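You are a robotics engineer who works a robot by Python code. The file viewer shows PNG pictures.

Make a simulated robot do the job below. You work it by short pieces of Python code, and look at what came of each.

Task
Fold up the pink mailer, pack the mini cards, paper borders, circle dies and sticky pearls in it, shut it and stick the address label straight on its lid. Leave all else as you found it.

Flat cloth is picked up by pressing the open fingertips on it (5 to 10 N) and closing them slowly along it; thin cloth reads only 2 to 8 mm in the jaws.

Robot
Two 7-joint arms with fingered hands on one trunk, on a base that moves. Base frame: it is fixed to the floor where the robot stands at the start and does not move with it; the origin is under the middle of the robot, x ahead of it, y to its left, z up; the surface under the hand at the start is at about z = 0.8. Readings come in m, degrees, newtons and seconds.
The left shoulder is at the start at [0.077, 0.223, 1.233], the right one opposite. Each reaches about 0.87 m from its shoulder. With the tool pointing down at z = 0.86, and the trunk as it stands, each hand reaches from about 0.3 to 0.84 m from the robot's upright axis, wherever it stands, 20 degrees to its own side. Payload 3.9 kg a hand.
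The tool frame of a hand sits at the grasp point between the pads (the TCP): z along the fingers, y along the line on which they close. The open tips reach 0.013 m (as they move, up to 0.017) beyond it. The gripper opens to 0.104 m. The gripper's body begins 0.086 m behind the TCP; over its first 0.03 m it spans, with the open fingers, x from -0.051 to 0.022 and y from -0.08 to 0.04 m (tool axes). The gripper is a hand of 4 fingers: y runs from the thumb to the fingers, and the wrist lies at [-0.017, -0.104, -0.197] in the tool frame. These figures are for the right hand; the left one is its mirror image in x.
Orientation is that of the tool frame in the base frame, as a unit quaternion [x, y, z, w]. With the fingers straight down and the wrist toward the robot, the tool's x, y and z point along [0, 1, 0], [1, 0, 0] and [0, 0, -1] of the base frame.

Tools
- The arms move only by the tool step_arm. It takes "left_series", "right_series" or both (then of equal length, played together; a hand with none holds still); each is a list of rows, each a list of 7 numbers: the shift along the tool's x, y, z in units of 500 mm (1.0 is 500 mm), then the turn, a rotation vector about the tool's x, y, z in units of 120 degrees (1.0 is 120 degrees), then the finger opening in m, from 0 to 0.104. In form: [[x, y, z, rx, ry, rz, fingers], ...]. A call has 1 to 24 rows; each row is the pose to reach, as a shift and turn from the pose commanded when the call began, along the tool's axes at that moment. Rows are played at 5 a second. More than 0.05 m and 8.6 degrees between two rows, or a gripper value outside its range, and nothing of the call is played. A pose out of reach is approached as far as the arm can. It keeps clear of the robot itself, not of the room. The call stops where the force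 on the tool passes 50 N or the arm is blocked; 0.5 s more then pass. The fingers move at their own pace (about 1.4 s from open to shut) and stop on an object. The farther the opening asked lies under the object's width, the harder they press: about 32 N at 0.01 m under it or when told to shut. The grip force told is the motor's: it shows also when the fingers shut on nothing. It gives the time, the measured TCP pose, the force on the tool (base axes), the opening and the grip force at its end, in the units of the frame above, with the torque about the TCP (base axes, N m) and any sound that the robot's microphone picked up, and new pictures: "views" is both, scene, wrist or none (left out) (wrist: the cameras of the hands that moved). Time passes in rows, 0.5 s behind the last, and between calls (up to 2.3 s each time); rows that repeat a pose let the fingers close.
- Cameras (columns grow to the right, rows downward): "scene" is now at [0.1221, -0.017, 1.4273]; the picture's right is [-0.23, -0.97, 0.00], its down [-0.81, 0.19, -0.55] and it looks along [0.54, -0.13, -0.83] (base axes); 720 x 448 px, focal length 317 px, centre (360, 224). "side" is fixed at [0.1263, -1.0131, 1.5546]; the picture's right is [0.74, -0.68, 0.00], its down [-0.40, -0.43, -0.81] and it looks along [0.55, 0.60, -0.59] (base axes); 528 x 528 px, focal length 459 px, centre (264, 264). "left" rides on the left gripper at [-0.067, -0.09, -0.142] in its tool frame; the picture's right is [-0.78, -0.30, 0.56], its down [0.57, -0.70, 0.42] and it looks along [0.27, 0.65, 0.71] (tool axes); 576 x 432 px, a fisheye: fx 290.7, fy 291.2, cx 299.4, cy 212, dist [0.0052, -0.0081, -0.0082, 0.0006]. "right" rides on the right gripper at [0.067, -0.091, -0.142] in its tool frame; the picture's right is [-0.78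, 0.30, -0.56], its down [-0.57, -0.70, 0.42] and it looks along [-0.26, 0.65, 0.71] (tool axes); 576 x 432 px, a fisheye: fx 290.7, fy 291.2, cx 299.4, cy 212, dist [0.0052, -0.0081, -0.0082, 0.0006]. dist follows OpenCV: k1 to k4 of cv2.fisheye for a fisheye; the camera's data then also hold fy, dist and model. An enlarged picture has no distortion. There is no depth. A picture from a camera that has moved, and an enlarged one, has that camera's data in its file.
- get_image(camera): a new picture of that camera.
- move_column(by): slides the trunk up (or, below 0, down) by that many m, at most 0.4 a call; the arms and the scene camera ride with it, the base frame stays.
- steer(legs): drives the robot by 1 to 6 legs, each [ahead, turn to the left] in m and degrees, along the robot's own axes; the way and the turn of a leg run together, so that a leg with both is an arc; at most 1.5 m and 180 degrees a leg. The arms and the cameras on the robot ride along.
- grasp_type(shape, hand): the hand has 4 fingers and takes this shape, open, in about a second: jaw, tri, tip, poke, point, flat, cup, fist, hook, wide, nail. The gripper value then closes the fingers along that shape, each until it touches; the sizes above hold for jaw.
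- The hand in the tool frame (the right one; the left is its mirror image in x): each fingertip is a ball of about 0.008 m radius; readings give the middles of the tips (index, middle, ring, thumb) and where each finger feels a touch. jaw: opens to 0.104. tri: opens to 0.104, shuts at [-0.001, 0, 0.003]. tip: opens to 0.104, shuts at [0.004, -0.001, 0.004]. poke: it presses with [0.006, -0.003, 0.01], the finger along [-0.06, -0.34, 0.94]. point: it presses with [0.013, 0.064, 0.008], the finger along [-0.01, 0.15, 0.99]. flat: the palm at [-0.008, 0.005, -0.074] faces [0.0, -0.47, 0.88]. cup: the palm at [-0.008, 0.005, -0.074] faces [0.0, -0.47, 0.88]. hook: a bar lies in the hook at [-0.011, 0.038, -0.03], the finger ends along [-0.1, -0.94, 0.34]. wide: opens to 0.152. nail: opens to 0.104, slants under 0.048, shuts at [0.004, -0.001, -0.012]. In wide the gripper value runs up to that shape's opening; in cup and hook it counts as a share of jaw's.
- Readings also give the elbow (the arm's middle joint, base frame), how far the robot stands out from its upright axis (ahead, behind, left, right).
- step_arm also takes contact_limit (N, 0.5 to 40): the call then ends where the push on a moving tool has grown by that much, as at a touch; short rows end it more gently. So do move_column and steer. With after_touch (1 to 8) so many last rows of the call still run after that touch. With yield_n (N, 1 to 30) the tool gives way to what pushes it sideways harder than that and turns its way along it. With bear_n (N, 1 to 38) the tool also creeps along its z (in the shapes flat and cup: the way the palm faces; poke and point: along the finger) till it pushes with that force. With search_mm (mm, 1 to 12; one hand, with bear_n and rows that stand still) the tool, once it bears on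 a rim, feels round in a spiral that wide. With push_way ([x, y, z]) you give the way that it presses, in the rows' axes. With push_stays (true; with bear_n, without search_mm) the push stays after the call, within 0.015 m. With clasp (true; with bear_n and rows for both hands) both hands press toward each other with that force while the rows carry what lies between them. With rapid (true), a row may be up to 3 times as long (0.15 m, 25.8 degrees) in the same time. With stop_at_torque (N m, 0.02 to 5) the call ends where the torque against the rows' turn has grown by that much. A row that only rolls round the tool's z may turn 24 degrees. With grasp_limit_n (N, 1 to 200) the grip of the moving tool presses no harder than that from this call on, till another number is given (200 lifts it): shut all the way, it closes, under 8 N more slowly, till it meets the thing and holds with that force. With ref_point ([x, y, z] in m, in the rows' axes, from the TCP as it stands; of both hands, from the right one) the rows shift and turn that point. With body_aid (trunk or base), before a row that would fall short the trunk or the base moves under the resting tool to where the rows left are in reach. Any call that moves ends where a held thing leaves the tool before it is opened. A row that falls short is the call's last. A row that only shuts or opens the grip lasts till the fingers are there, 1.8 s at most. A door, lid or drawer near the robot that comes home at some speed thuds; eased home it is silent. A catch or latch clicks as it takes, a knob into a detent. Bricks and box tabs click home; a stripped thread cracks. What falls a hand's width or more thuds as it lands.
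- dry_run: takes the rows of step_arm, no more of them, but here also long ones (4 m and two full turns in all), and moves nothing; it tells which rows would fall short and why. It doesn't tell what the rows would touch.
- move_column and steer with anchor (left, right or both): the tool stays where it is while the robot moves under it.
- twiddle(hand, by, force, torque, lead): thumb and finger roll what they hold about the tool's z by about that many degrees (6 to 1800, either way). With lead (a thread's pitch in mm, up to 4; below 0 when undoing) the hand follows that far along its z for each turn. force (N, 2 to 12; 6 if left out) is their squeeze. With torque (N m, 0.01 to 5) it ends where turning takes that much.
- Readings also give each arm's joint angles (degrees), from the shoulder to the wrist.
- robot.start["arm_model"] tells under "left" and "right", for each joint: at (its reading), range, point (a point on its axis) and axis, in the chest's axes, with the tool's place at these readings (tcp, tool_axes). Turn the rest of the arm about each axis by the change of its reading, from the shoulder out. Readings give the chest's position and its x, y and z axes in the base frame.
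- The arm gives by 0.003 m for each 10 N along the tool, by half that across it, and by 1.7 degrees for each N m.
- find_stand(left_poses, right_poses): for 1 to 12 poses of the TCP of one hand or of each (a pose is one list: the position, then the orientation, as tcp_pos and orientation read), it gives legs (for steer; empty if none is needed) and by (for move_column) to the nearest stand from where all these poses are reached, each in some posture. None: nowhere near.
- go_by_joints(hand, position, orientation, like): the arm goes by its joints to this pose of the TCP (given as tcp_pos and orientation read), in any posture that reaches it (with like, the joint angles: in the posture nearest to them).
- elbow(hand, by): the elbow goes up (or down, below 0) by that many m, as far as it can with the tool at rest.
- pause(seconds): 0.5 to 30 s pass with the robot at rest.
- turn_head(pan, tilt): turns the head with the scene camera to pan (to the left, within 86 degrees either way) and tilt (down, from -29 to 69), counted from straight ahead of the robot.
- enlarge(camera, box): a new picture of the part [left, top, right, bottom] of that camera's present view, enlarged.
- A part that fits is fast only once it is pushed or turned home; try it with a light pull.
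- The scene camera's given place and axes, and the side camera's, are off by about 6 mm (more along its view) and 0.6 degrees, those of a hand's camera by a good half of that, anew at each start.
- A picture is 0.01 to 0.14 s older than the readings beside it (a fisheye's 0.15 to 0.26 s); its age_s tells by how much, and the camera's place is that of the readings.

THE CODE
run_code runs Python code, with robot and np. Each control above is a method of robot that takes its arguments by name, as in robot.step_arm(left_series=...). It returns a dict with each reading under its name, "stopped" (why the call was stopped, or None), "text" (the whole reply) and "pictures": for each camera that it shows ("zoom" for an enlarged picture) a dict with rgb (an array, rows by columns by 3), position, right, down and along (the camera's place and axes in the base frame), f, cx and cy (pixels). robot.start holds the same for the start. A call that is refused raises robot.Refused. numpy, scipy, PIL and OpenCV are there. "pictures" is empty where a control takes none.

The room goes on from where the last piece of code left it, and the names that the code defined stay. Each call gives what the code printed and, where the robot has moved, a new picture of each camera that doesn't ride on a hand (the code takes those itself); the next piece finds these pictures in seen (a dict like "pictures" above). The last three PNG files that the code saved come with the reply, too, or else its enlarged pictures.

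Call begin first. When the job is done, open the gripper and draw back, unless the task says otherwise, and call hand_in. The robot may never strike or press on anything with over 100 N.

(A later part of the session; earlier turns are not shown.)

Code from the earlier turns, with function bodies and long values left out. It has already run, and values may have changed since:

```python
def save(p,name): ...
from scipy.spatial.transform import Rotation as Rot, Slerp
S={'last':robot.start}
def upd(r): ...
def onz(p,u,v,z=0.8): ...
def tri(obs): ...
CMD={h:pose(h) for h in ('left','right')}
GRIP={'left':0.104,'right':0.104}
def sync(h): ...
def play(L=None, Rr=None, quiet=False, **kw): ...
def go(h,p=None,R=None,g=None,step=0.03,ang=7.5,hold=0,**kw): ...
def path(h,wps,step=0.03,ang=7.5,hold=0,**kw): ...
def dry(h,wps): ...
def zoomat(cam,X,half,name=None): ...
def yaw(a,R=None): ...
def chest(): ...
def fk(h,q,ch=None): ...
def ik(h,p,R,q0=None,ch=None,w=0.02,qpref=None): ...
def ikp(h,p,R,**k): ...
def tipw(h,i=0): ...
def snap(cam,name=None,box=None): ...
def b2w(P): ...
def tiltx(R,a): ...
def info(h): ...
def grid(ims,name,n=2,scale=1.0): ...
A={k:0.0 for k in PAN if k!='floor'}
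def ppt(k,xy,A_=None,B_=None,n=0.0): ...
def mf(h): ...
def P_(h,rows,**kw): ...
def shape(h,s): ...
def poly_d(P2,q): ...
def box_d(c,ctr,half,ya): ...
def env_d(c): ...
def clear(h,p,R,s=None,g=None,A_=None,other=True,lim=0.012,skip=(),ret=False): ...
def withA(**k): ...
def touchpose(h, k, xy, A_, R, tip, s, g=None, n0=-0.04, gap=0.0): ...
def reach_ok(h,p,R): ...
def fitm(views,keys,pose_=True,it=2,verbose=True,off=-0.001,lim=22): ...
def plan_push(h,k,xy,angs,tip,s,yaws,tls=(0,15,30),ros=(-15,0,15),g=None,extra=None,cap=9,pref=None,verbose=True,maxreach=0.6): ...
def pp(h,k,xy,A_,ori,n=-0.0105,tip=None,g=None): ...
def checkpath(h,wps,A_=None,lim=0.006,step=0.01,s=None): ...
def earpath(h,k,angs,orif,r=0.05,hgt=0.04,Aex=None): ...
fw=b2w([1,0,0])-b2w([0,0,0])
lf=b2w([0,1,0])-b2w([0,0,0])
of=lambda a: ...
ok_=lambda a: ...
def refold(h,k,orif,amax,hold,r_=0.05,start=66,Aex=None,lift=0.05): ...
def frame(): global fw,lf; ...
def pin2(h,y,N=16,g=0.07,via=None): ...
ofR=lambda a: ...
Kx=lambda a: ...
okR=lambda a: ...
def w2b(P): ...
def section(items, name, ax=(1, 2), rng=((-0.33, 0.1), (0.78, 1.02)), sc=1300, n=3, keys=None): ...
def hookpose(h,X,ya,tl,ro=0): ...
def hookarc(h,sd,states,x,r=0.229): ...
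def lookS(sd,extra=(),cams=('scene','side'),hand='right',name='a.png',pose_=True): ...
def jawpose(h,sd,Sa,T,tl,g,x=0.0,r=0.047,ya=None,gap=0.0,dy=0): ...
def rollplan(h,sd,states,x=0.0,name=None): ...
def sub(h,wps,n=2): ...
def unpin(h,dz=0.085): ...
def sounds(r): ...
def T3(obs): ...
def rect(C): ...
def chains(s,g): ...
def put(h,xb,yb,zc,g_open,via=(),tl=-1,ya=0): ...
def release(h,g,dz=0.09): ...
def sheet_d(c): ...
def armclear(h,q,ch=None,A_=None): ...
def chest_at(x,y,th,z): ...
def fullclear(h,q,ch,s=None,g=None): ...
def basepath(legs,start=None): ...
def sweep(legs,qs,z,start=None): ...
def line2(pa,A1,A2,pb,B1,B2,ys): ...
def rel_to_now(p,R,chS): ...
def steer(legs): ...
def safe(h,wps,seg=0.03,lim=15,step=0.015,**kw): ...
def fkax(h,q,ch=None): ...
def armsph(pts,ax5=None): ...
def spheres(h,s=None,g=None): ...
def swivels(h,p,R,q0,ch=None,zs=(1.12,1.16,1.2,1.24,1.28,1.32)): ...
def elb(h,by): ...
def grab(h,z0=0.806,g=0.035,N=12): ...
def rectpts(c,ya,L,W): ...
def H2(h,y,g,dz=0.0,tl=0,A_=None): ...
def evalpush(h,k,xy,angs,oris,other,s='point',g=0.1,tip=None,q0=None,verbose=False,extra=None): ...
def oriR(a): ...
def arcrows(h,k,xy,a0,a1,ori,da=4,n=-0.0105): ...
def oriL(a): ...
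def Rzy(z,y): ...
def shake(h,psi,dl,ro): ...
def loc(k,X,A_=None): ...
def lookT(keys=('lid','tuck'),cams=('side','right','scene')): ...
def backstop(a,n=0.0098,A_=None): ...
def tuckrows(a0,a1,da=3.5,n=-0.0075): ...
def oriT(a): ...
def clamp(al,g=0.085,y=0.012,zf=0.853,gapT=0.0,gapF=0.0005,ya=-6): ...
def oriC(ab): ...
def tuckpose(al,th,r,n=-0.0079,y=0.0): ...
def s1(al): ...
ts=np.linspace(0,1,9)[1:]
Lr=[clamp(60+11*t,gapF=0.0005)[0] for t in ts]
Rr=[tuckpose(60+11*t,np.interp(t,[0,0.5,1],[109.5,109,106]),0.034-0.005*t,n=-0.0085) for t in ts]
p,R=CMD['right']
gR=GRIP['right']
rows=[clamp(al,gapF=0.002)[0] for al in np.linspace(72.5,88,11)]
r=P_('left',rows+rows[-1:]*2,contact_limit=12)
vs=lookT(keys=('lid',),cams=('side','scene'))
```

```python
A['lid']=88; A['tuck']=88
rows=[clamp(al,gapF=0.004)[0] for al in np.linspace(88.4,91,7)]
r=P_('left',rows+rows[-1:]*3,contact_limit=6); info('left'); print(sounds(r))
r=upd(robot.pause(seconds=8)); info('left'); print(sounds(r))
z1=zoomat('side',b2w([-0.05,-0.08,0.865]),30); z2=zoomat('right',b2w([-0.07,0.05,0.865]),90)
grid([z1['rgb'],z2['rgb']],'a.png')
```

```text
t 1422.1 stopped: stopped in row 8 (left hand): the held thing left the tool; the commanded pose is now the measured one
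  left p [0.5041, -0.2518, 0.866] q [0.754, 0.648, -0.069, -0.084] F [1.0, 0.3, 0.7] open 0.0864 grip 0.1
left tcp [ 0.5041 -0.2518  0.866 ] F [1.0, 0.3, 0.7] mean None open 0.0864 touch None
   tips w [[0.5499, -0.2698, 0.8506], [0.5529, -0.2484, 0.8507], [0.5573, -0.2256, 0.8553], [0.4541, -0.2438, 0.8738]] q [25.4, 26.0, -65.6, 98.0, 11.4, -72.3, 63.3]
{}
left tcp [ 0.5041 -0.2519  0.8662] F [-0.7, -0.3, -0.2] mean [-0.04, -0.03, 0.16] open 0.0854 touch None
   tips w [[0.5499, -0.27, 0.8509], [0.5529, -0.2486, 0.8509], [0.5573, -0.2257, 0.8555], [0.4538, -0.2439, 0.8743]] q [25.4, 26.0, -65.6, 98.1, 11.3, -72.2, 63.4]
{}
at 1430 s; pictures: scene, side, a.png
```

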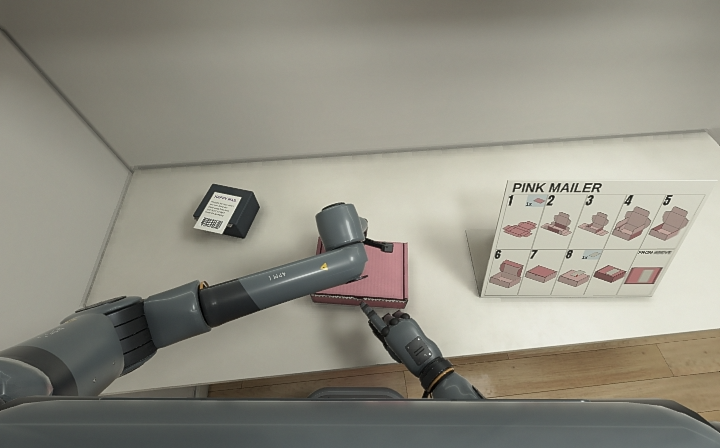

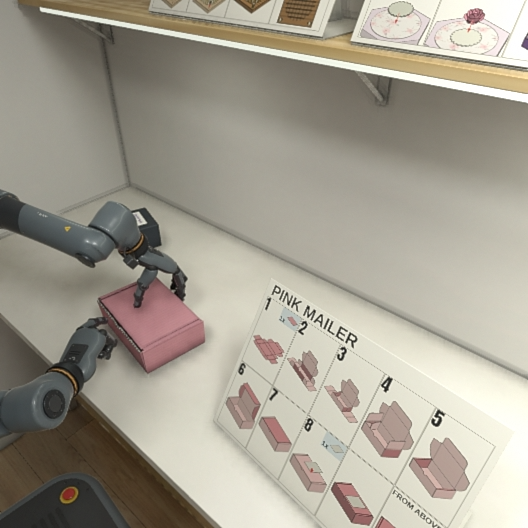

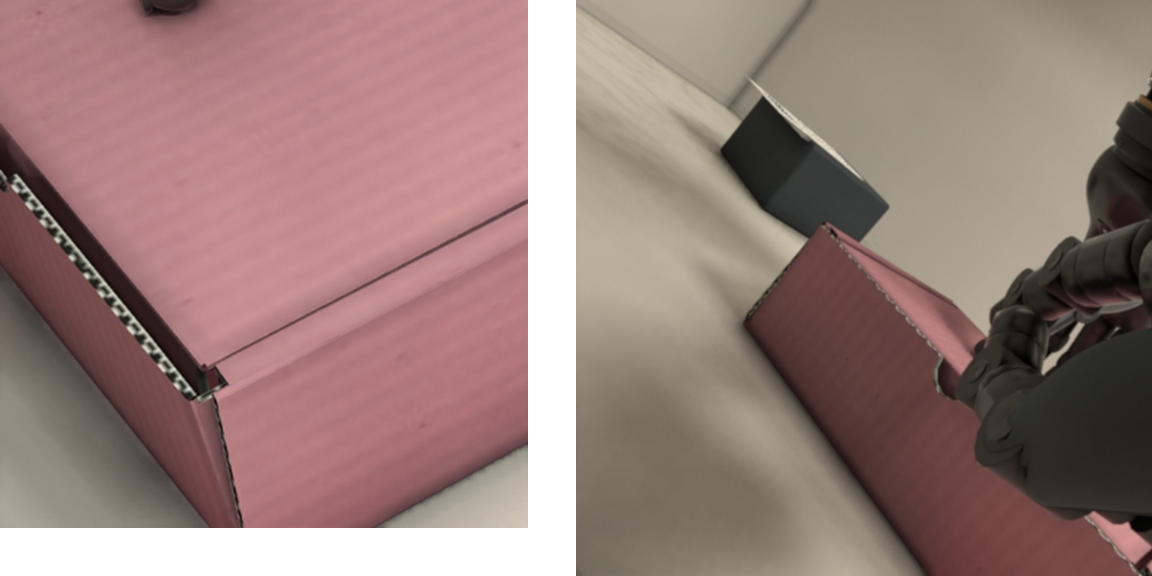

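```python
sync('left'); p,R=CMD['left']; g=0.085
r=path('left',[(p+fw*0.006+[0,0,0.012],R,g),(p+fw*0.015+[0,0,0.06],R,g),(np.array([0.47,-0.08,0.99]),tiltx(yaw(-15),0),g)],step=0.015,ang=5,hold=1)
p,R=CMD['right']
r=path('right',[(p-fw*0.005-lf*0.04+[0,0,0.06],R,gR),(np.array([0.36,-0.44,0.97]),tiltx(yaw(20),-12),gR)],step=0.02,ang=6,hold=1)
z1=zoomat('side',b2w([0,0,0.85]),62); z2=zoomat('scene',b2w([0,0,0.86]),48)
grid([z1['rgb'],z2['rgb']],'a.png')
z3=zoomat('left',b2w([0,0,0.86]),130); z4=zoomat('right',b2w([0,0,0.86]),130)
grid([z3['rgb'],z4['rgb']],'b.png')
```

```text
t 1434.7 stopped: None
  left p [0.4707, -0.0804, 0.9914] q [0.793, 0.609, 0.0, -0.001] F [-0.1, 0.0, 1.0] open 0.0854 grip 0.1
t 1437.4 stopped: None
  right p [0.3578, -0.4374, 0.9684] q [0.571, 0.814, 0.086, 0.059] F [-0.9, 0.6, -0.1] open 0.0959 grip 0.0
at 1437 s; pictures: scene, side, a.png, b.png
```

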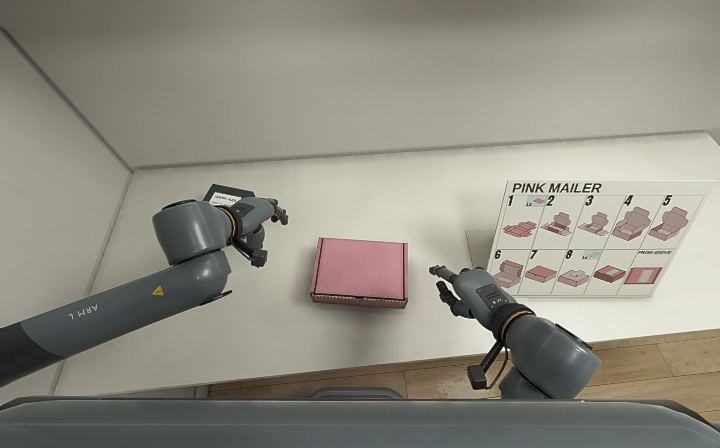

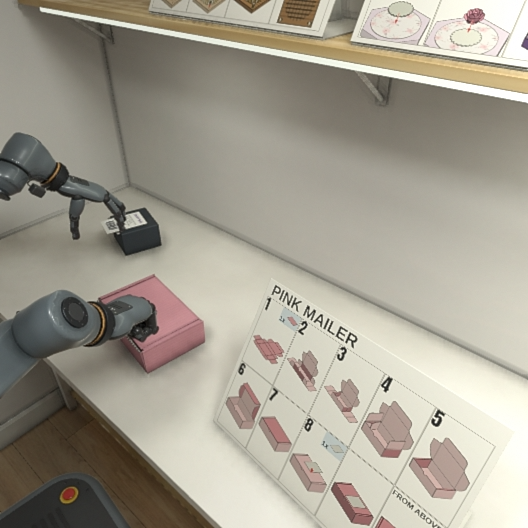

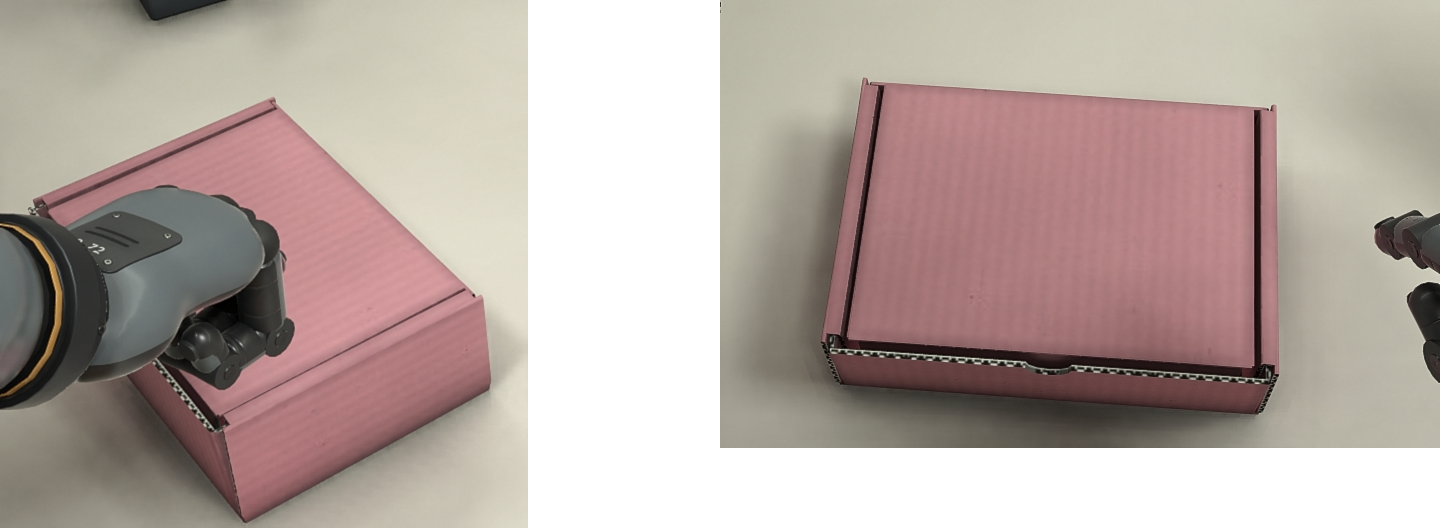

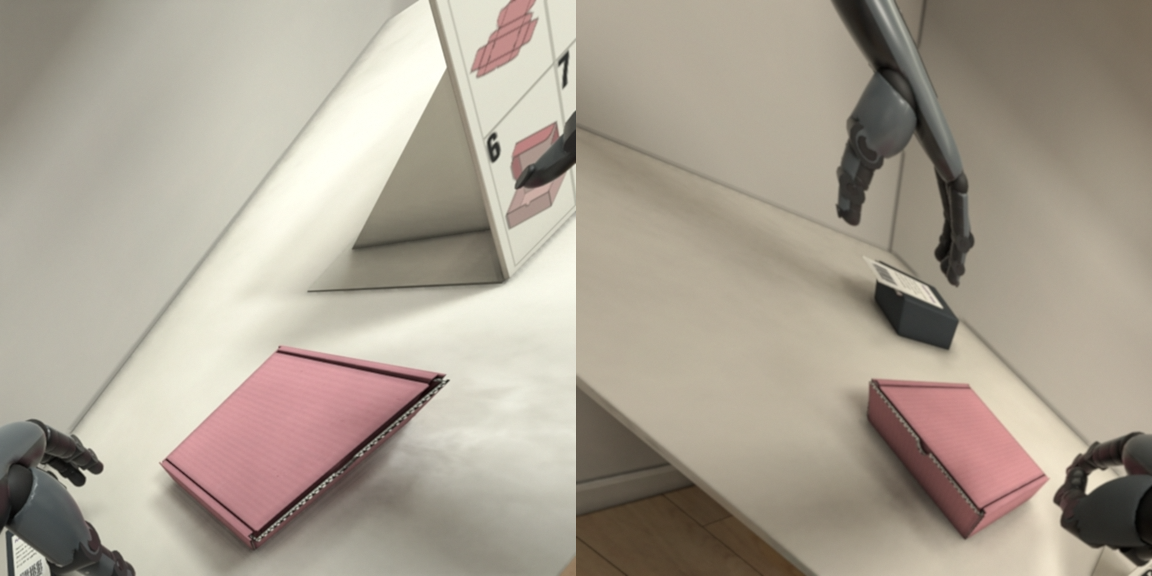

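```python
r=path('left',[(np.array([0.42,-0.06,0.96]),tiltx(yaw(-15),-10),0.085)],step=0.02,ang=5,hold=1,quiet=True)
DC=np.array([0.61,0.085,0.85])
l1=zoomat('side',DC,36); l2=zoomat('right',DC,45)
grid([l1['rgb'],l2['rgb']],'a.png')
r=upd(robot.turn_head(pan=25,tilt=50))
l3=zoomat('scene',DC,36,'b.png')
r=upd(robot.turn_head(pan=-40,tilt=50))
print(r['left_joint angles'])
p=snap('scene','c.png')
```

```text
[-20.6, 66.1, -38.7, 134.8, -14.4, -40.3, 64.2]
at 1442 s; pictures: scene, side, a.png, b.png, c.png
```

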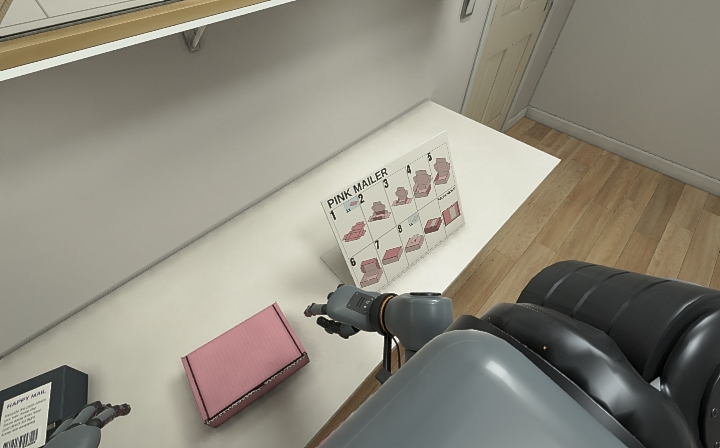

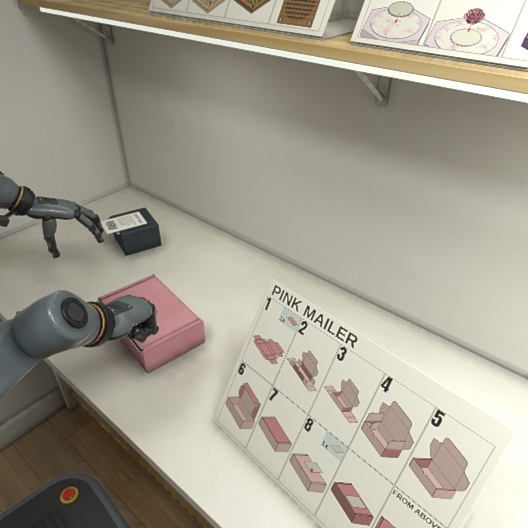

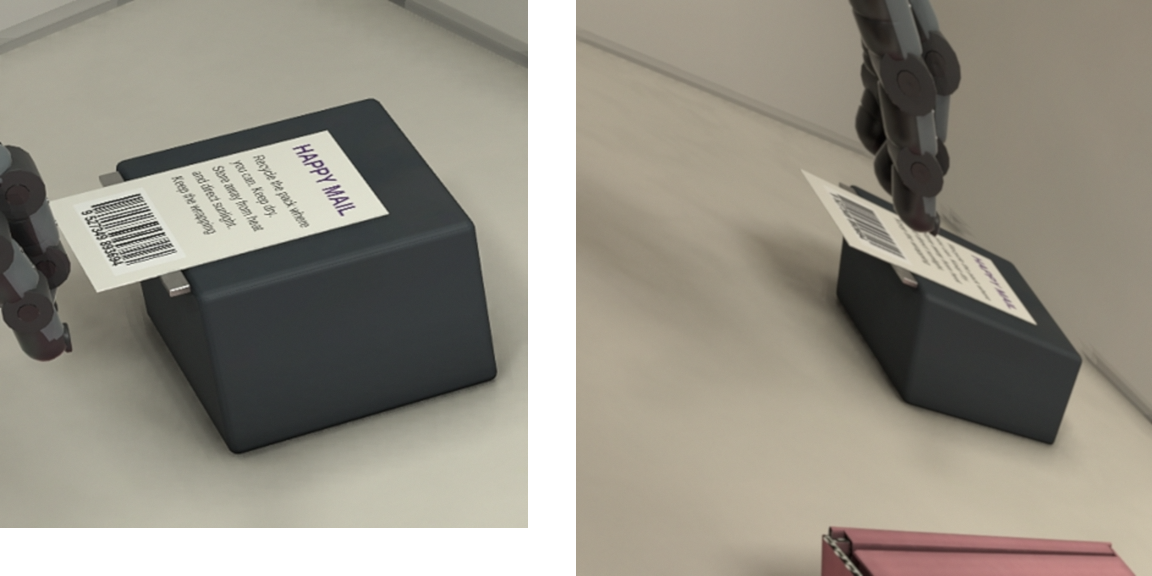

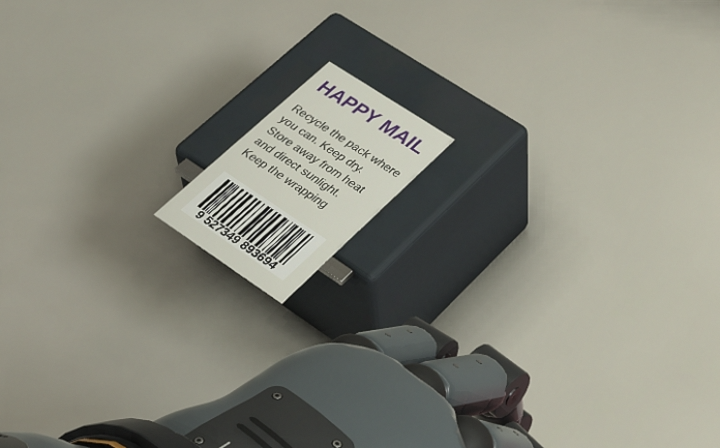

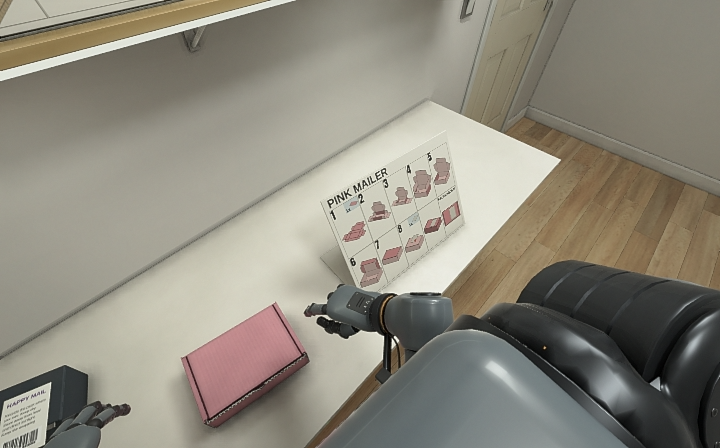

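```python
C=[tri([(l1,*a),(l2,*b),(l3,*c)]) for a,b,c in [((389,213),(1037-576,323),(454,140)),((97,291),(847-576,243),(283,303))]]
for c in C: print(c[0].round(4),np.round(c[1],4))
print(tri([(l1,328,131),(l3,330,61)]))
print(tri([(l2,802-576,169),(l3,154,214)]))
print('metal',tri([(l1,171,293),(l2,908-576,285),(l3,341,283)]),tri([(l1,100,176),(l3,177,169)]))
print('disp top',tri([(l1,205,297),(l2,925-576,290),(l3,368,278)]),tri([(l1,474,226),(l2,1079-576,360),(l3,526,130)]),tri([(l1,373,99),(l3,335,14)]),tri([(l1,117,166),(l3,177,150)]))
print('disp bottom',tri([(l1,235,453),(l2,905-576,401)]),tri([(l1,495,376),(l2,1052-576,443)]))
s1=snap('scene',None,[400,186,470,250])
r=upd(robot.turn_head(pan=-40,tilt=50))
p=snap('right'); save(p,'r.png')
s2=snap('scene','s2.png',[418,192,468,236])
```

```text
[0.655  0.0478 0.8793] [0.0019 0.0022 0.0017]
[0.5442 0.0723 0.8785] [0.0013 0.0011 0.0004]
(array([0.6732, 0.1245, 0.875 ]), [0.00016852579262094413, 0.00016852579262068397])
(array([0.5609, 0.1456, 0.8799]), [0.0017559786179260554, 0.001755978617926245])
metal (array([0.5671, 0.0562, 0.8749]), [0.0011024074326126752, 0.0025568545821992596, 0.0016697088166230032]) (array([0.5874, 0.1533, 0.8752]), [4.946065428068974e-05, 4.946065428068712e-05])
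disp top (array([0.5735, 0.0467, 0.8767]), [0.0029509512895068437, 0.0027945719910638252, 0.0016383130446274738]) (array([0.6775, 0.024 , 0.8742]), [0.001625440976297996, 0.0015571674876823562, 0.000692984820665972]) (array([0.7019, 0.1383, 0.8732]), [4.0454131201093104e-05, 4.0454131200968387e-05]) (array([0.5982, 0.1607, 0.8725]), [0.00017723180218211178, 0.0001772318021822714])
disp bottom (array([0.5695, 0.0383, 0.8095]), [0.001281108931336184, 0.0012811089313360428]) (array([0.6737, 0.0182, 0.8084]), [0.0014927809058947572, 0.0014927809058949682])
at 1443 s; pictures: scene, side, r.png, s2.png
```

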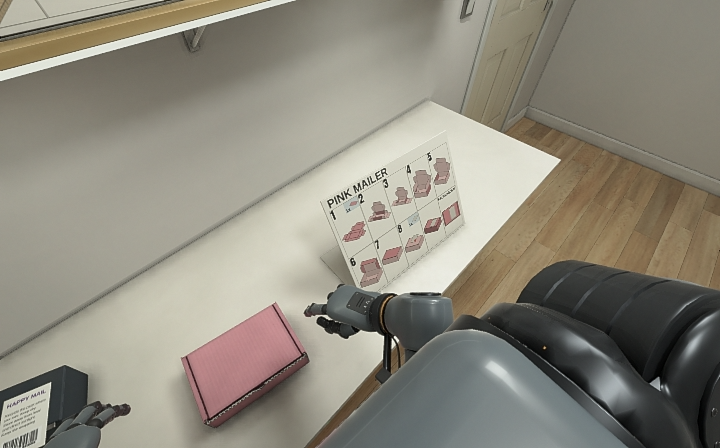

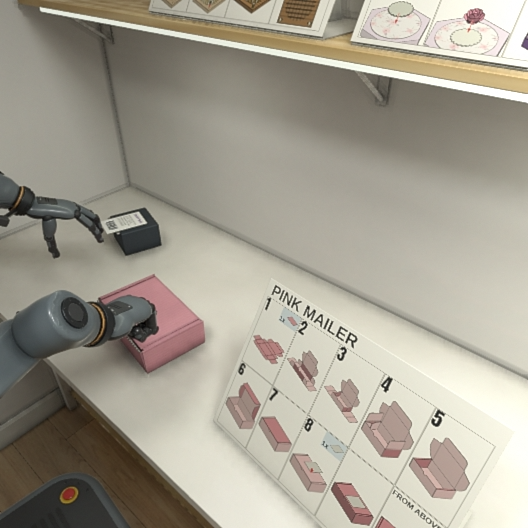

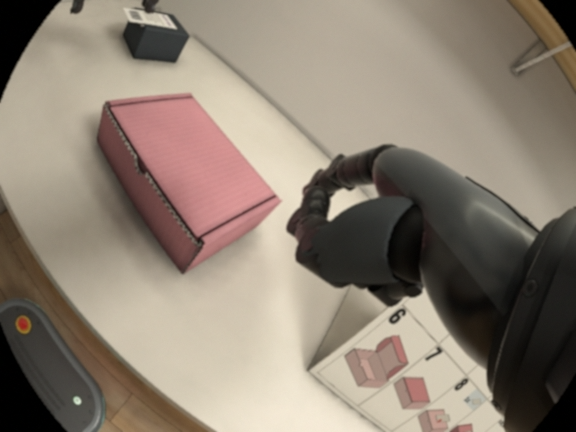

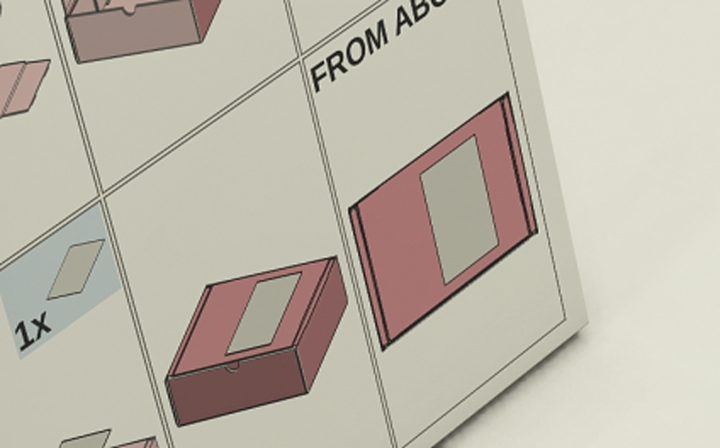

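```python
import cv2
Hm=cv2.getPerspectiveTransform(np.float32([(349,209),(509,93),(538,232),(382,351)]),np.float32([(0.074,0.110),(0.074,-0.110),(-0.074,-0.110),(-0.074,0.110)]))
Lc=cv2.perspectiveTransform(np.float32([[(420,175),(475,135),(498,245),(445,285)]]),Hm)[0]
print(Lc.round(4),Lc.mean(0).round(4))
for s in ('jaw','tip','nail'):
    for g in (0.03,0.0):
        try:
            ch=chains(s,g); print(s,g,{k:np.round(v,3).tolist() for k,v in ch.items() if k in 'it'})
        except Exception as e: print(s,e)
```

```text
[[ 0.0584  0.0189]
 [ 0.0583 -0.0574]
 [-0.0578 -0.0567]
 [-0.0576  0.0183]] [ 0.0003 -0.0192]
jaw 0.03 {'i': [[0.012, 0.029, -0.081], [0.011, 0.037, -0.035], [0.01, 0.032, -0.01], [0.008, 0.022, 0.004]], 't': [[0.0, -0.029, -0.098], [0.003, -0.041, -0.05], [0.001, -0.032, -0.016], [0.0, -0.023, 0.002]]}
jaw 0.0 {'i': [[0.012, 0.029, -0.081], [0.01, 0.023, -0.034], [0.008, 0.015, -0.01], [0.007, 0.007, 0.004]], 't': [[0.0, -0.029, -0.098], [0.003, -0.032, -0.048], [0.001, -0.016, -0.017], [0.0, -0.008, 0.002]]}
tip 0.03 {'i': [[0.012, 0.029, -0.081], [0.011, 0.037, -0.035], [0.01, 0.032, -0.01], [0.008, 0.022, 0.004]], 't': [[0.0, -0.029, -0.098], [0.003, -0.041, -0.05], [0.001, -0.032, -0.016], [0.0, -0.023, 0.002]]}
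tip 0.0 {'i': [[0.012, 0.029, -0.081], [0.01, 0.023, -0.034], [0.008, 0.015, -0.01], [0.007, 0.007, 0.004]], 't': [[0.0, -0.029, -0.098], [0.003, -0.032, -0.048], [0.001, -0.016, -0.017], [0.0, -0.008, 0.002]]}
nail 0.03 {'i': [[0.012, 0.029, -0.081], [0.011, 0.05, -0.043], [0.01, 0.036, -0.019], [0.01, 0.022, -0.011]], 't': [[0.0, -0.029, -0.098], [0.003, -0.044, -0.053], [0.001, -0.044, -0.018], [0.0, -0.024, -0.013]]}
nail 0.0 {'i': [[0.012, 0.029, -0.081], [0.011, 0.042, -0.043], [0.01, 0.022, -0.019], [0.01, 0.008, -0.011]], 't': [[0.0, -0.029, -0.098], [0.003, -0.037, -0.053], [0.001, -0.03, -0.018], [0.0, -0.008, -0.013]]}
at 1443 s; pictures: none, as the robot has not moved
```

```python
r=upd(robot.turn_head(pan=15,tilt=55))
r=steer([[-0.08,0]])
def palmup(ya,pitch=0,roll=0):
    a,d=np.radians([ya,pitch]); z=[np.cos(a)*np.cos(d),np.sin(a)*np.cos(d),-np.sin(d)]
    return Rzy(z,[0,0,-1])*Rot.from_euler('z',roll,degrees=True)
poses=[(np.array([0.50,0.12,0.88]),palmup(-12.5)),(np.array([0.56,0.107,0.877]),palmup(-12.5)),(np.array([0.44,0.10,0.93]),palmup(-12.5)),(np.array([0.42,-0.1,0.94]),palmup(-8,8)),(np.array([0.414,-0.283,0.90]),palmup(-3,15))]
for q0 in ([-10,10,-30,95,110,25,100],[-10,10,-30,95,-60,-25,-90],[-10,20,-20,95,60,-25,150],[-10,10,-30,95,160,25,40]):
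    q=q0; print(q0)
    for p,R in poses: q=ikp('left',p,R,q0=q)
info('left')
```

```text
None [-0.0422, -0.2645, 0.9] [-0.0445, -0.2608, 1.3575] {}
[-10, 10, -30, 95, 110, 25, 100]
left q [ 30.  73. -78.  96. 141.  20. 122.] err 0.000 0.0 margin 23 elbow [0.127 0.225 1.277] wrist [0.305 0.146 0.984]
left q [ 42.  66. -87.  85. 144.  18. 124.] err 0.000 0.0 margin 20 elbow [0.177 0.199 1.27 ] wrist [0.365 0.133 0.981]
left q [ 30.  86. -82. 115. 145.  28. 119.] err 0.000 0.0 margin 19 elbow [0.1   0.244 1.331] wrist [0.245 0.126 1.034]
left q [ 22.  61. -70. 123. 164.  57.  88.] err 0.007 8.2 margin 0 elbow [0.124 0.197 1.214] wrist [ 0.218 -0.09   1.039]
left q [ -7.   4. -40. 104. 156.  65.  38.] err 0.000 0.0 margin 8 elbow [ 0.01  -0.038  1.067] wrist [ 0.251 -0.291  1.052]
[-10, 10, -30, 95, -60, -25, -90]
left q [ -8.  49. -29.  78. -46.   3. -89.] err 0.000 0.0 margin 58 elbow [0.008 0.172 1.156] wrist [0.305 0.146 0.984]
left q [  4.  45. -32.  67. -59.   6. -75.] err 0.000 0.0 margin 65 elbow [0.064 0.158 1.146] wrist [0.365 0.133 0.981]
left q [-10.  74. -41.  96. -81. -10. -34.] err 0.000 0.0 margin 48 elbow [0.009 0.235 1.257] wrist [0.245 0.126 1.034]
left q [ 10.  57. -71. 119. -22. -54. -93.] err 0.000 0.0 margin 25 elbow [0.076 0.191 1.184] wrist [ 0.239 -0.092  1.071]
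left q [ 23.  22. -82.  98. -13. -75. -91.] err 0.000 0.0 margin 40 elbow [0.148 0.035 1.104] wrist [ 0.251 -0.291  1.052]
[-10, 20, -20, 95, 60, -25, 150]
left q [-11.   8.  11.  94.  43. -41. 137.] err 0.000 0.0 margin 31 elbow [-0.006  0.008  1.072] wrist [0.305 0.146 0.984]
left q [  1.   3.  16.  84.  38. -42. 134.] err 0.000 0.0 margin 26 elbow [ 0.058 -0.012  1.07 ] wrist [0.365 0.133 0.981]
left q [-23.   2.  11. 114.  39. -48. 139.] err 0.000 0.0 margin 25 elbow [-0.068 -0.027  1.081] wrist [0.245 0.126 1.034]
left q [-35. -14. -23. 117. -15. -45. 172.] err 0.000 0.0 margin 0 elbow [-0.103 -0.128  1.109] wrist [ 0.239 -0.092  1.071]
left q [-36. -23. -34. 101. -22. -40. 172.] err 0.016 17.1 margin 0 elbow [-0.089 -0.175  1.125] wrist [ 0.243 -0.214  1.04 ]
[-10, 10, -30, 95, 160, 25, 40]
left q [ 28.  73. -76.  95. 141.  19. 120.] err 0.000 0.0 margin 23 elbow [0.124 0.225 1.275] wrist [0.305 0.146 0.984]
left q [ 42.  66. -87.  85. 144.  18. 124.] err 0.000 0.0 margin 20 elbow [0.177 0.199 1.27 ] wrist [0.365 0.133 0.981]
left q [ 30.  86. -82. 115. 145.  28. 119.] err 0.000 0.0 margin 19 elbow [0.1   0.244 1.331] wrist [0.245 0.126 1.034]
left q [ 22.  61. -70. 123. 164.  57.  88.] err 0.007 8.2 margin 0 elbow [0.124 0.197 1.214] wrist [ 0.218 -0.09   1.039]
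left q [ -7.   4. -40. 104. 156.  65.  38.] err 0.000 0.0 margin 8 elbow [ 0.01  -0.038  1.067] wrist [ 0.251 -0.291  1.052]
left tcp [ 0.3371 -0.0629  0.9625] F [-0.5, 1.0, -0.3] mean None open 0.0854 touch None
   tips w [[0.3828, -0.0865, 0.9668], [0.3881, -0.0655, 0.9667], [0.3932, -0.0428, 0.9713], [0.2887, -0.0496, 0.9505]] q [-20.6, 66.1, -38.7, 134.8, -14.4, -40.4, 64.2]
at 1446 s; pictures: scene, side
```

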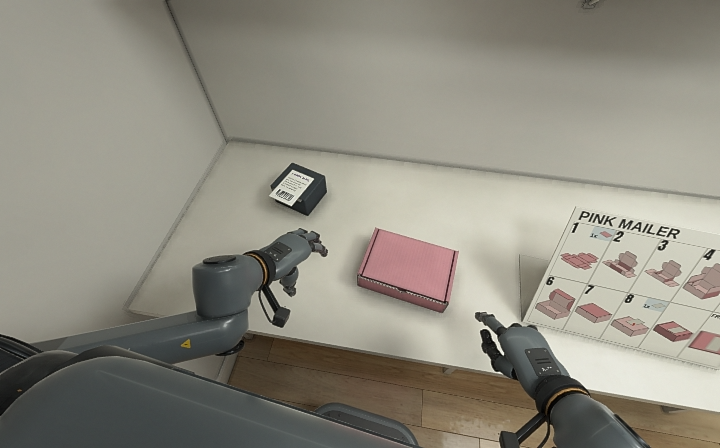

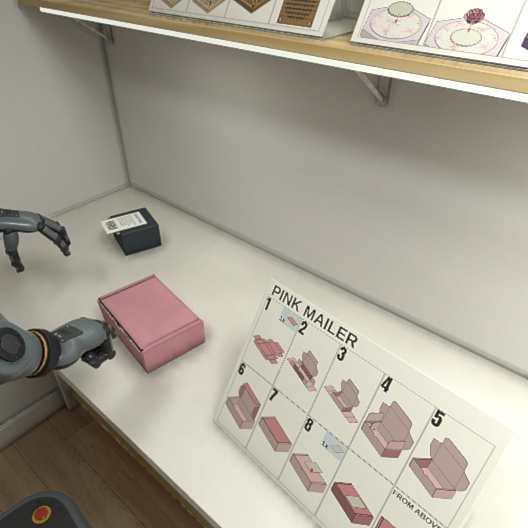

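```python
r=shape('left','tri'); sync('left')
r=path('left',[(np.array([0.39,0.02,1.0]),tiltx(yaw(-10),-25),0.03)],step=0.025,ang=6,hold=2); print(r['left_joint angles'],r['left_elbow'])
pT=np.array([0.45,0.09,0.95]); RT=palmup(-12.5)
qT=ikp('left',pT,RT,q0=[-8,49,-29,78,-46,3,-89])
qT,_,_,pts=ik('left',pT,RT,q0=qT,qpref=np.array([-20,45,-20,105,-40,-20,-85]),w=0.1); print(qT.round(),pts[3])
q0=np.array(S['last']['left_joint angles'])
for t in np.linspace(0,1,9):
    q=q0+(qT-q0)*t; pp_,RR,pts=fk('left',q,chest()); print(round(t,2),pp_.round(2),pts[3].round(2),{k:v for k,v in fullclear('left',q,chest()).items() if v[0]<150})
```

```text
left tri 0.0958 [[-0.0116, 0.0571, 0.0036], [0.0102, 0.0605, 0.0041], [0.0294, -0.0077, -0.0507], [0.0, -0.0589, 0.0016]]
t 1448.8 stopped: None
  left p [0.3882, 0.0199, 1.0015] q [0.748, 0.628, 0.139, 0.164] F [0.2, 0.3, -0.4] open 0.027 grip 0.1
[-35.1, 58.0, -16.1, 127.1, -26.4, -20.1, 70.8] [-0.0899, 0.1915, 1.2207]
left q [ -25.   50.   -7.  100. -112.   17.  -26.] err 0.000 0.0 margin 41 elbow [-0.059  0.178  1.178] wrist [0.255 0.116 1.054]
[ -26.   44.   -3.  100. -110.   21.  -34.] [-0.0692  0.1561  1.1594]
0.0 [0.39 0.02 1.  ] [-0.09  0.19  1.22] {'lwall': (97, 'upper1.0')}
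0.12 [0.41 0.04 1.01] [-0.09  0.19  1.21] {'lwall': (101, 'upper1.0')}
0.25 [0.42 0.05 1.01] [-0.09  0.19  1.21] {'lwall': (106, 'upper1.0')}
0.38 [0.43 0.06 1.02] [-0.09  0.18  1.2 ] {'lwall': (111, 'upper1.0')}
0.5 [0.44 0.07 1.02] [-0.08  0.18  1.19] {'lwall': (115, 'upper1.0')}
0.62 [0.45 0.07 1.01] [-0.08  0.17  1.18] {'lwall': (121, 'upper1.0')}
0.75 [0.45 0.08 1.  ] [-0.08  0.17  1.17] {'lwall': (126, 'upper1.0'), 'disp': (137, 'itip')}
0.88 [0.45 0.08 0.98] [-0.07  0.16  1.17] {'lwall': (131, 'upper1.0'), 'table': (126, 'm1'), 'disp': (121, 'm2')}
1.0 [0.45 0.09 0.95] [-0.07  0.16  1.16] {'lwall': (137, 'upper1.0'), 'table': (93, 'm1'), 'disp': (110, 'mtip')}
at 1449 s; pictures: scene, side
```

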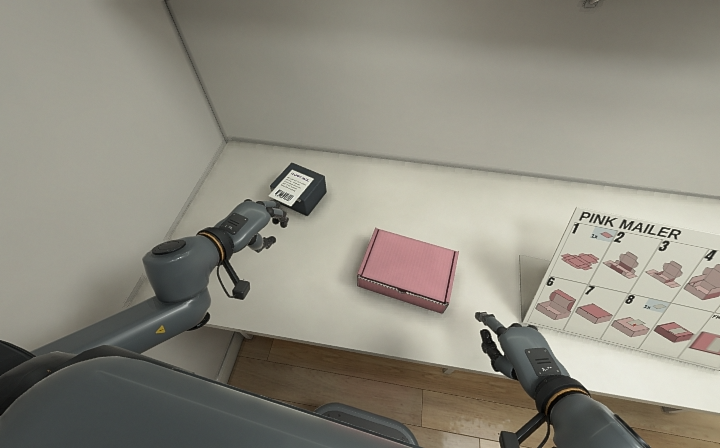

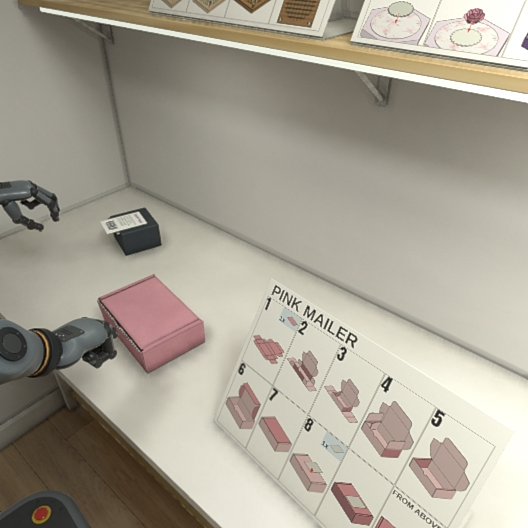

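```python
q=ikp('left',pT,RT,q0=[-8,49,-29,78,-46,3,-89])
r=upd(robot.go_by_joints(hand='left',position=[float(x) for x in pT],orientation=[float(x) for x in RT.as_quat()],like=[-15,60,-30,98,-55,-5,-75])); sync('left'); print(r['stopped'],r['left_joint angles'],r['left_elbow'])
for g in (0.012,0.004,0.0):
    r=go('left',g=g,hold=5,quiet=True,grasp_limit_n=8); print(g,r['left_opening'],r['left_fingertips'],r.get('left_touch'))
r=go('left',g=0.026,hold=5,quiet=True); print(r['left_opening'],r['left_fingertips'])
print(dry('left',[(np.array([0.555,0.107,0.877]),palmup(-12.5)),(np.array([0.47,0.125,0.93]),palmup(-12.5)),(np.array([0.44,-0.1,0.95]),palmup(-8,8)),(np.array([0.414,-0.283,0.90]),palmup(-3,17))]))
p=snap('left','l.png')
```

```text
left q [ -25.   50.   -7.  100. -112.   17.  -26.] err 0.000 0.0 margin 41 elbow [-0.059  0.178  1.178] wrist [0.255 0.116 1.054]
None [-17.0, 68.7, -32.8, 101.8, -52.0, -8.7, -69.5] [-0.0144, 0.2259, 1.2385]
0.012 0.0122 [[-0.0079, 0.0136, 0.0041], [0.0108, 0.0146, 0.0039], [0.0301, -0.0072, -0.053], [0.0008, -0.0148, 0.0026]] None
0.004 0.0052 [[-0.0074, 0.0109, 0.0045], [0.0115, 0.0098, 0.0037], [0.0305, -0.0066, -0.0544], [-0.0003, -0.0106, 0.004]] None
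0.0 0.0001 [[-0.0063, 0.0056, 0.004], [0.0111, 0.0029, 0.0028], [0.0303, -0.0058, -0.0629], [0.0, -0.005, 0.0023]] None
0.0262 [[-0.0094, 0.0213, 0.0049], [0.0107, 0.0201, 0.0039], [0.0306, -0.0065, -0.054], [0.0012, -0.0215, 0.0022]]
every row is in reach
left fingertips at the last pose, as now bent (base frame): [[0.413, -0.274, 0.879], [0.413, -0.294, 0.879], [0.364, -0.311, 0.923], [0.425, -0.284, 0.921]]
at 1460 s; pictures: scene, side, l.png
```

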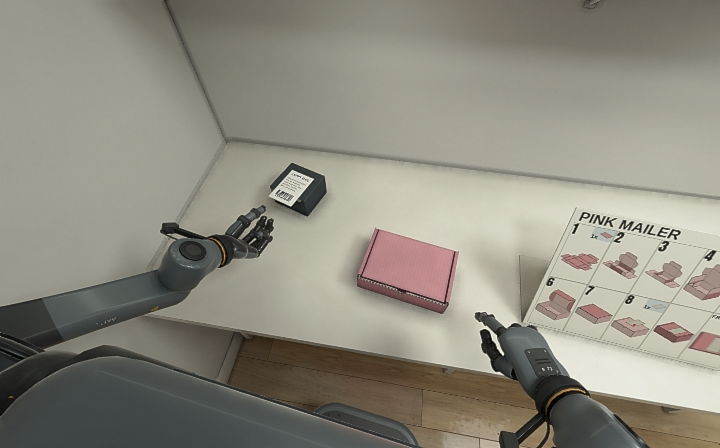

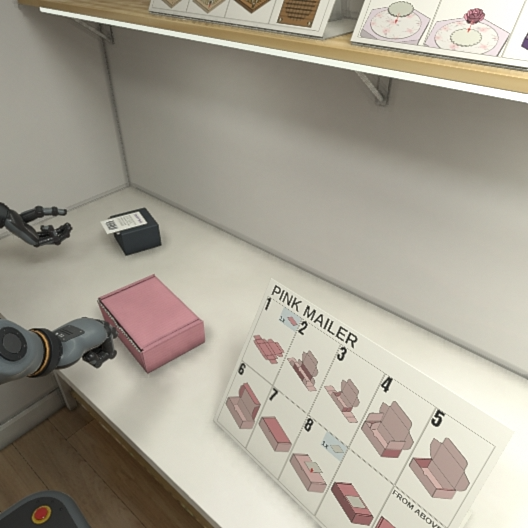

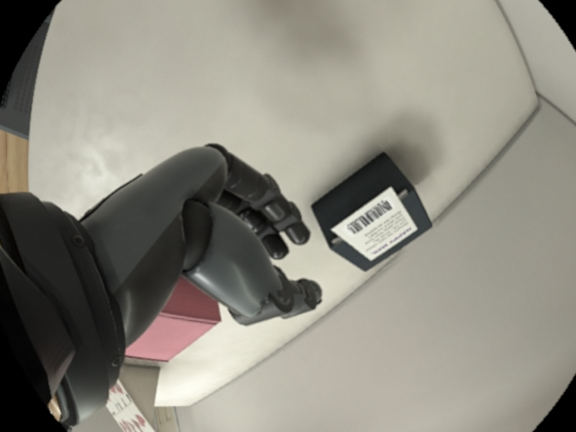

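```python
LC=np.array([0.607,0.097,0.876])
v1=zoomat('left',LC,58)
r=go('left',np.array([0.505,0.12,0.877]),palmup(-12.5),step=0.02,hold=3,quiet=True); info('left'); print(r['left_elbow'])
r=upd(robot.pause(seconds=0.5))
v2=zoomat('left',LC,70)
v3=zoomat('scene',LC,26); v4=zoomat('side',LC,34)
grid([v1['rgb'],v2['rgb']],'a.png'); grid([v3['rgb'],v4['rgb']],'b.png')
print(v1['rgb'].shape,v3['rgb'].shape,v4['rgb'].shape)
```

```text
left tcp [0.5048 0.1202 0.8792] F [0.6, -0.3, -0.8] mean [0.23, 0.33, -0.29] open 0.0262 touch None
   tips w [[0.5115, 0.1284, 0.8579], [0.5063, 0.109, 0.8591], [0.4456, 0.1015, 0.8858], [0.5068, 0.1185, 0.9007]] q [-8.4, 47.4, -26.0, 76.8, -57.8, 5.6, -79.1]
[0.0129, 0.1659, 1.1509]
(576, 576, 3) (448, 720, 3) (528, 528, 3)
at 1462 s; pictures: scene, side, a.png, b.png
```

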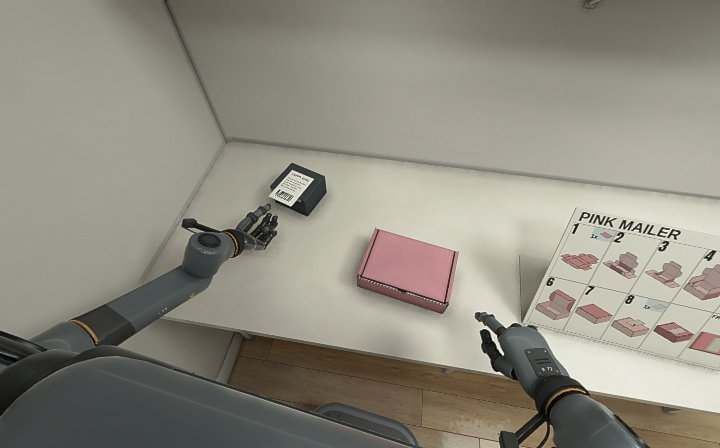

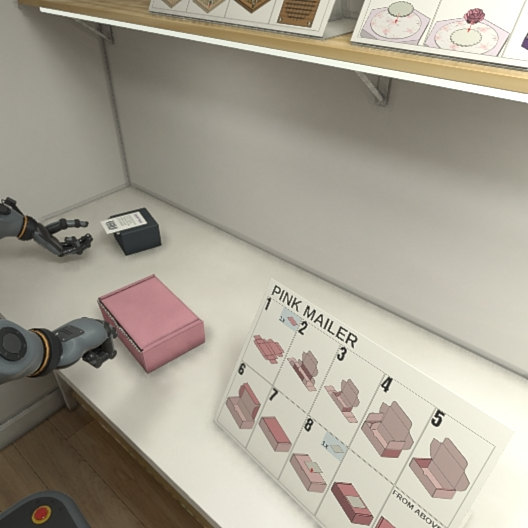

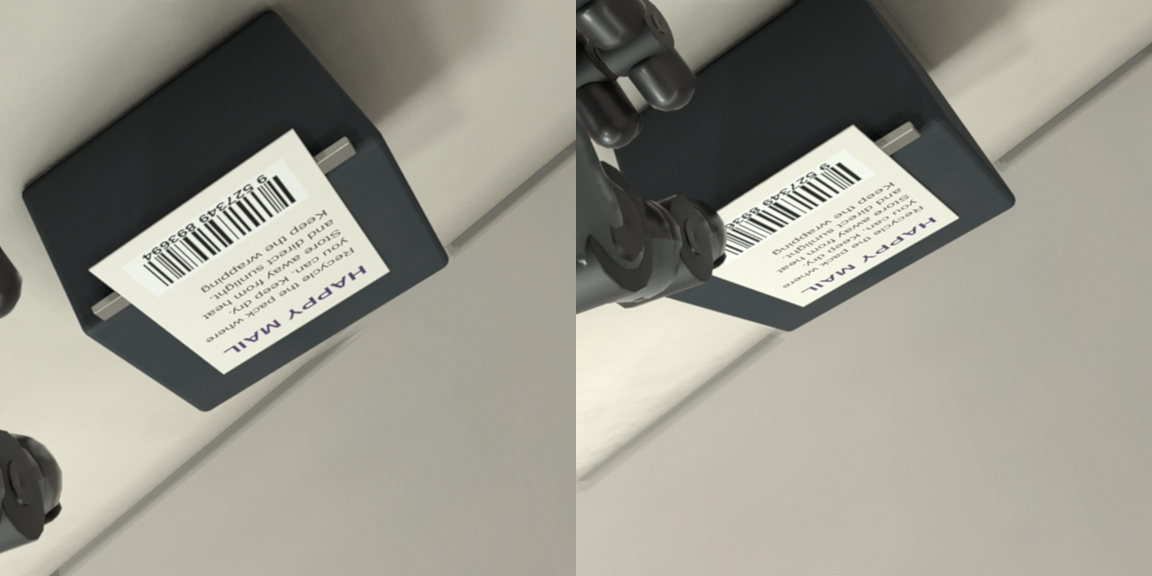

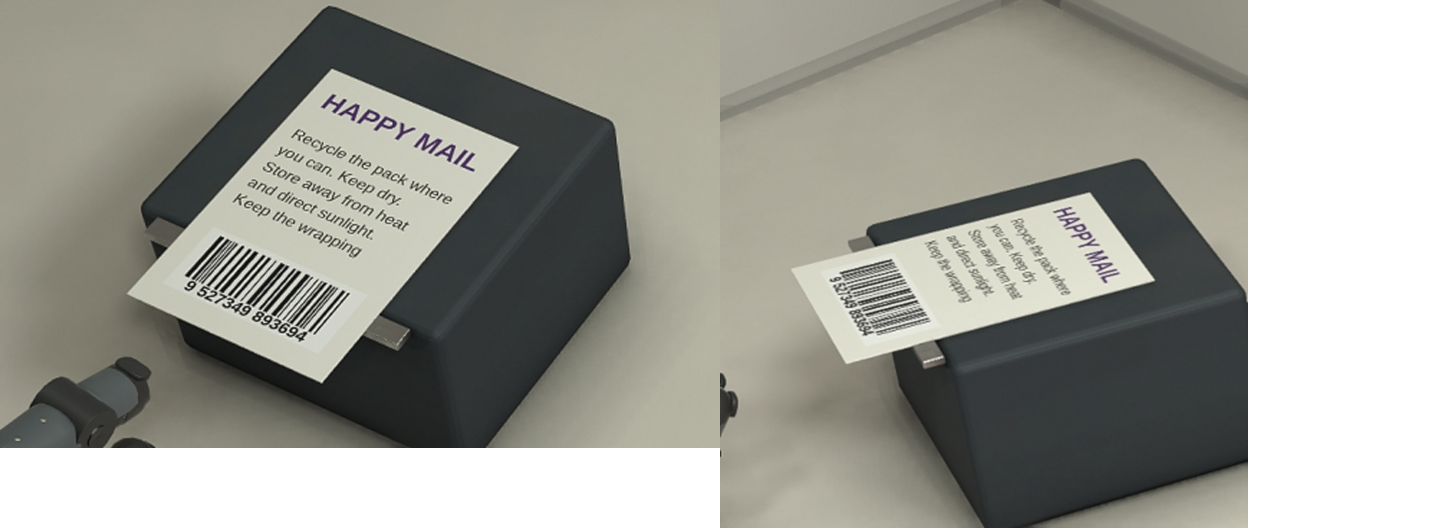

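```python
obs={'BL':[(v1,389,271),(v2,958-576,217),(v3,331,68),(v4,1090-720,192)],
     'BR':[(v1,224,374),(v2,806-576,307),(v3,519,147),(v4,1155-720,281)],
     'FR':[(v1,89,269),None,(v3,322,383),(v4,846-720,364)],
     'FL':[(v1,292,128),(v2,853-576,125),(v3,127,294),(v4,791-720,269)]}
for nm,idx in (('left',[0,1]),('sc+side',[2,3]),('all',[0,1,2,3])):
    print(nm)
    for k,o in obs.items():
        oo=[o[i] for i in idx if o[i] is not None]
        if len(oo)>1: X,e=tri(oo); print('  ',k,X.round(4),np.round(e,4))
for z in (0.872,0.876,0.880):
    for i in (0,2,3):
        print(z,i,end=' '); rect([onz(*obs[k][i],z) for k in ('BL','BR','FR','FL')])
```

```text
left
   BL [0.6756 0.1224 0.8753] [0.0001 0.0001]
   BR [0.6592 0.0481 0.876 ] [0.0004 0.0004]
   FL [0.5607 0.1476 0.8765] [0. 0.]
sc+side
   BL [0.6725 0.1238 0.8757] [0.0001 0.0001]
   BR [0.6561 0.0492 0.8757] [0. 0.]
   FR [0.5448 0.0732 0.8758] [0. 0.]
   FL [0.561  0.1474 0.876 ] [0.0001 0.0001]
all
   BL [0.6722 0.1233 0.8764] [0.0005 0.0002 0.0004 0.0003]
   BR [0.6563 0.0492 0.8765] [0.0006 0.0011 0.0007 0.0008]
   FR [0.5448 0.0731 0.8762] [0.0004 0.0002 0.0002]
   FL [0.561  0.1474 0.8761] [0.0002 0.0002 0.0003 0.0001]
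0.872 0 centre [0.6166 0.0956 0.872 ] len 0.0781 wid 0.1181 yaw -12.0 -12.3
0.872 2 centre [0.6114 0.1003 0.872 ] len 0.0766 wid 0.1145 yaw -12.3 -12.1
0.872 3 centre [0.6114 0.1047 0.872 ] len 0.0769 wid 0.1145 yaw -12.4 -12.2
0.876 0 centre [0.61   0.0978 0.876 ] len 0.0763 wid 0.1155 yaw -12.0 -12.3
0.876 2 centre [0.6084 0.0983 0.876 ] len 0.0761 wid 0.1138 yaw -12.3 -12.1
0.876 3 centre [0.6086 0.0982 0.876 ] len 0.0765 wid 0.1139 yaw -12.4 -12.2
0.88 0 centre [0.6033 0.1    0.88  ] len 0.0746 wid 0.1128 yaw -12.0 -12.3
0.88 2 centre [0.6053 0.0963 0.88  ] len 0.0757 wid 0.1132 yaw -12.3 -12.1
0.88 3 centre [0.6057 0.0916 0.88  ] len 0.0760 wid 0.1132 yaw -12.4 -12.2
at 1462 s; pictures: none, as the robot has not moved
```

```python
LAB=dict(c=np.array([0.6086,0.0983,0.876]),ya=-12.2,L=0.114,W=0.076)
w1=zoomat('scene',b2w([0,0,0.868]),42); w2=zoomat('side',b2w([0,0,0.862]),58)
grid([w1['rgb'],w2['rgb']],'b.png')
```

```text
at 1462 s; pictures: b.png
```

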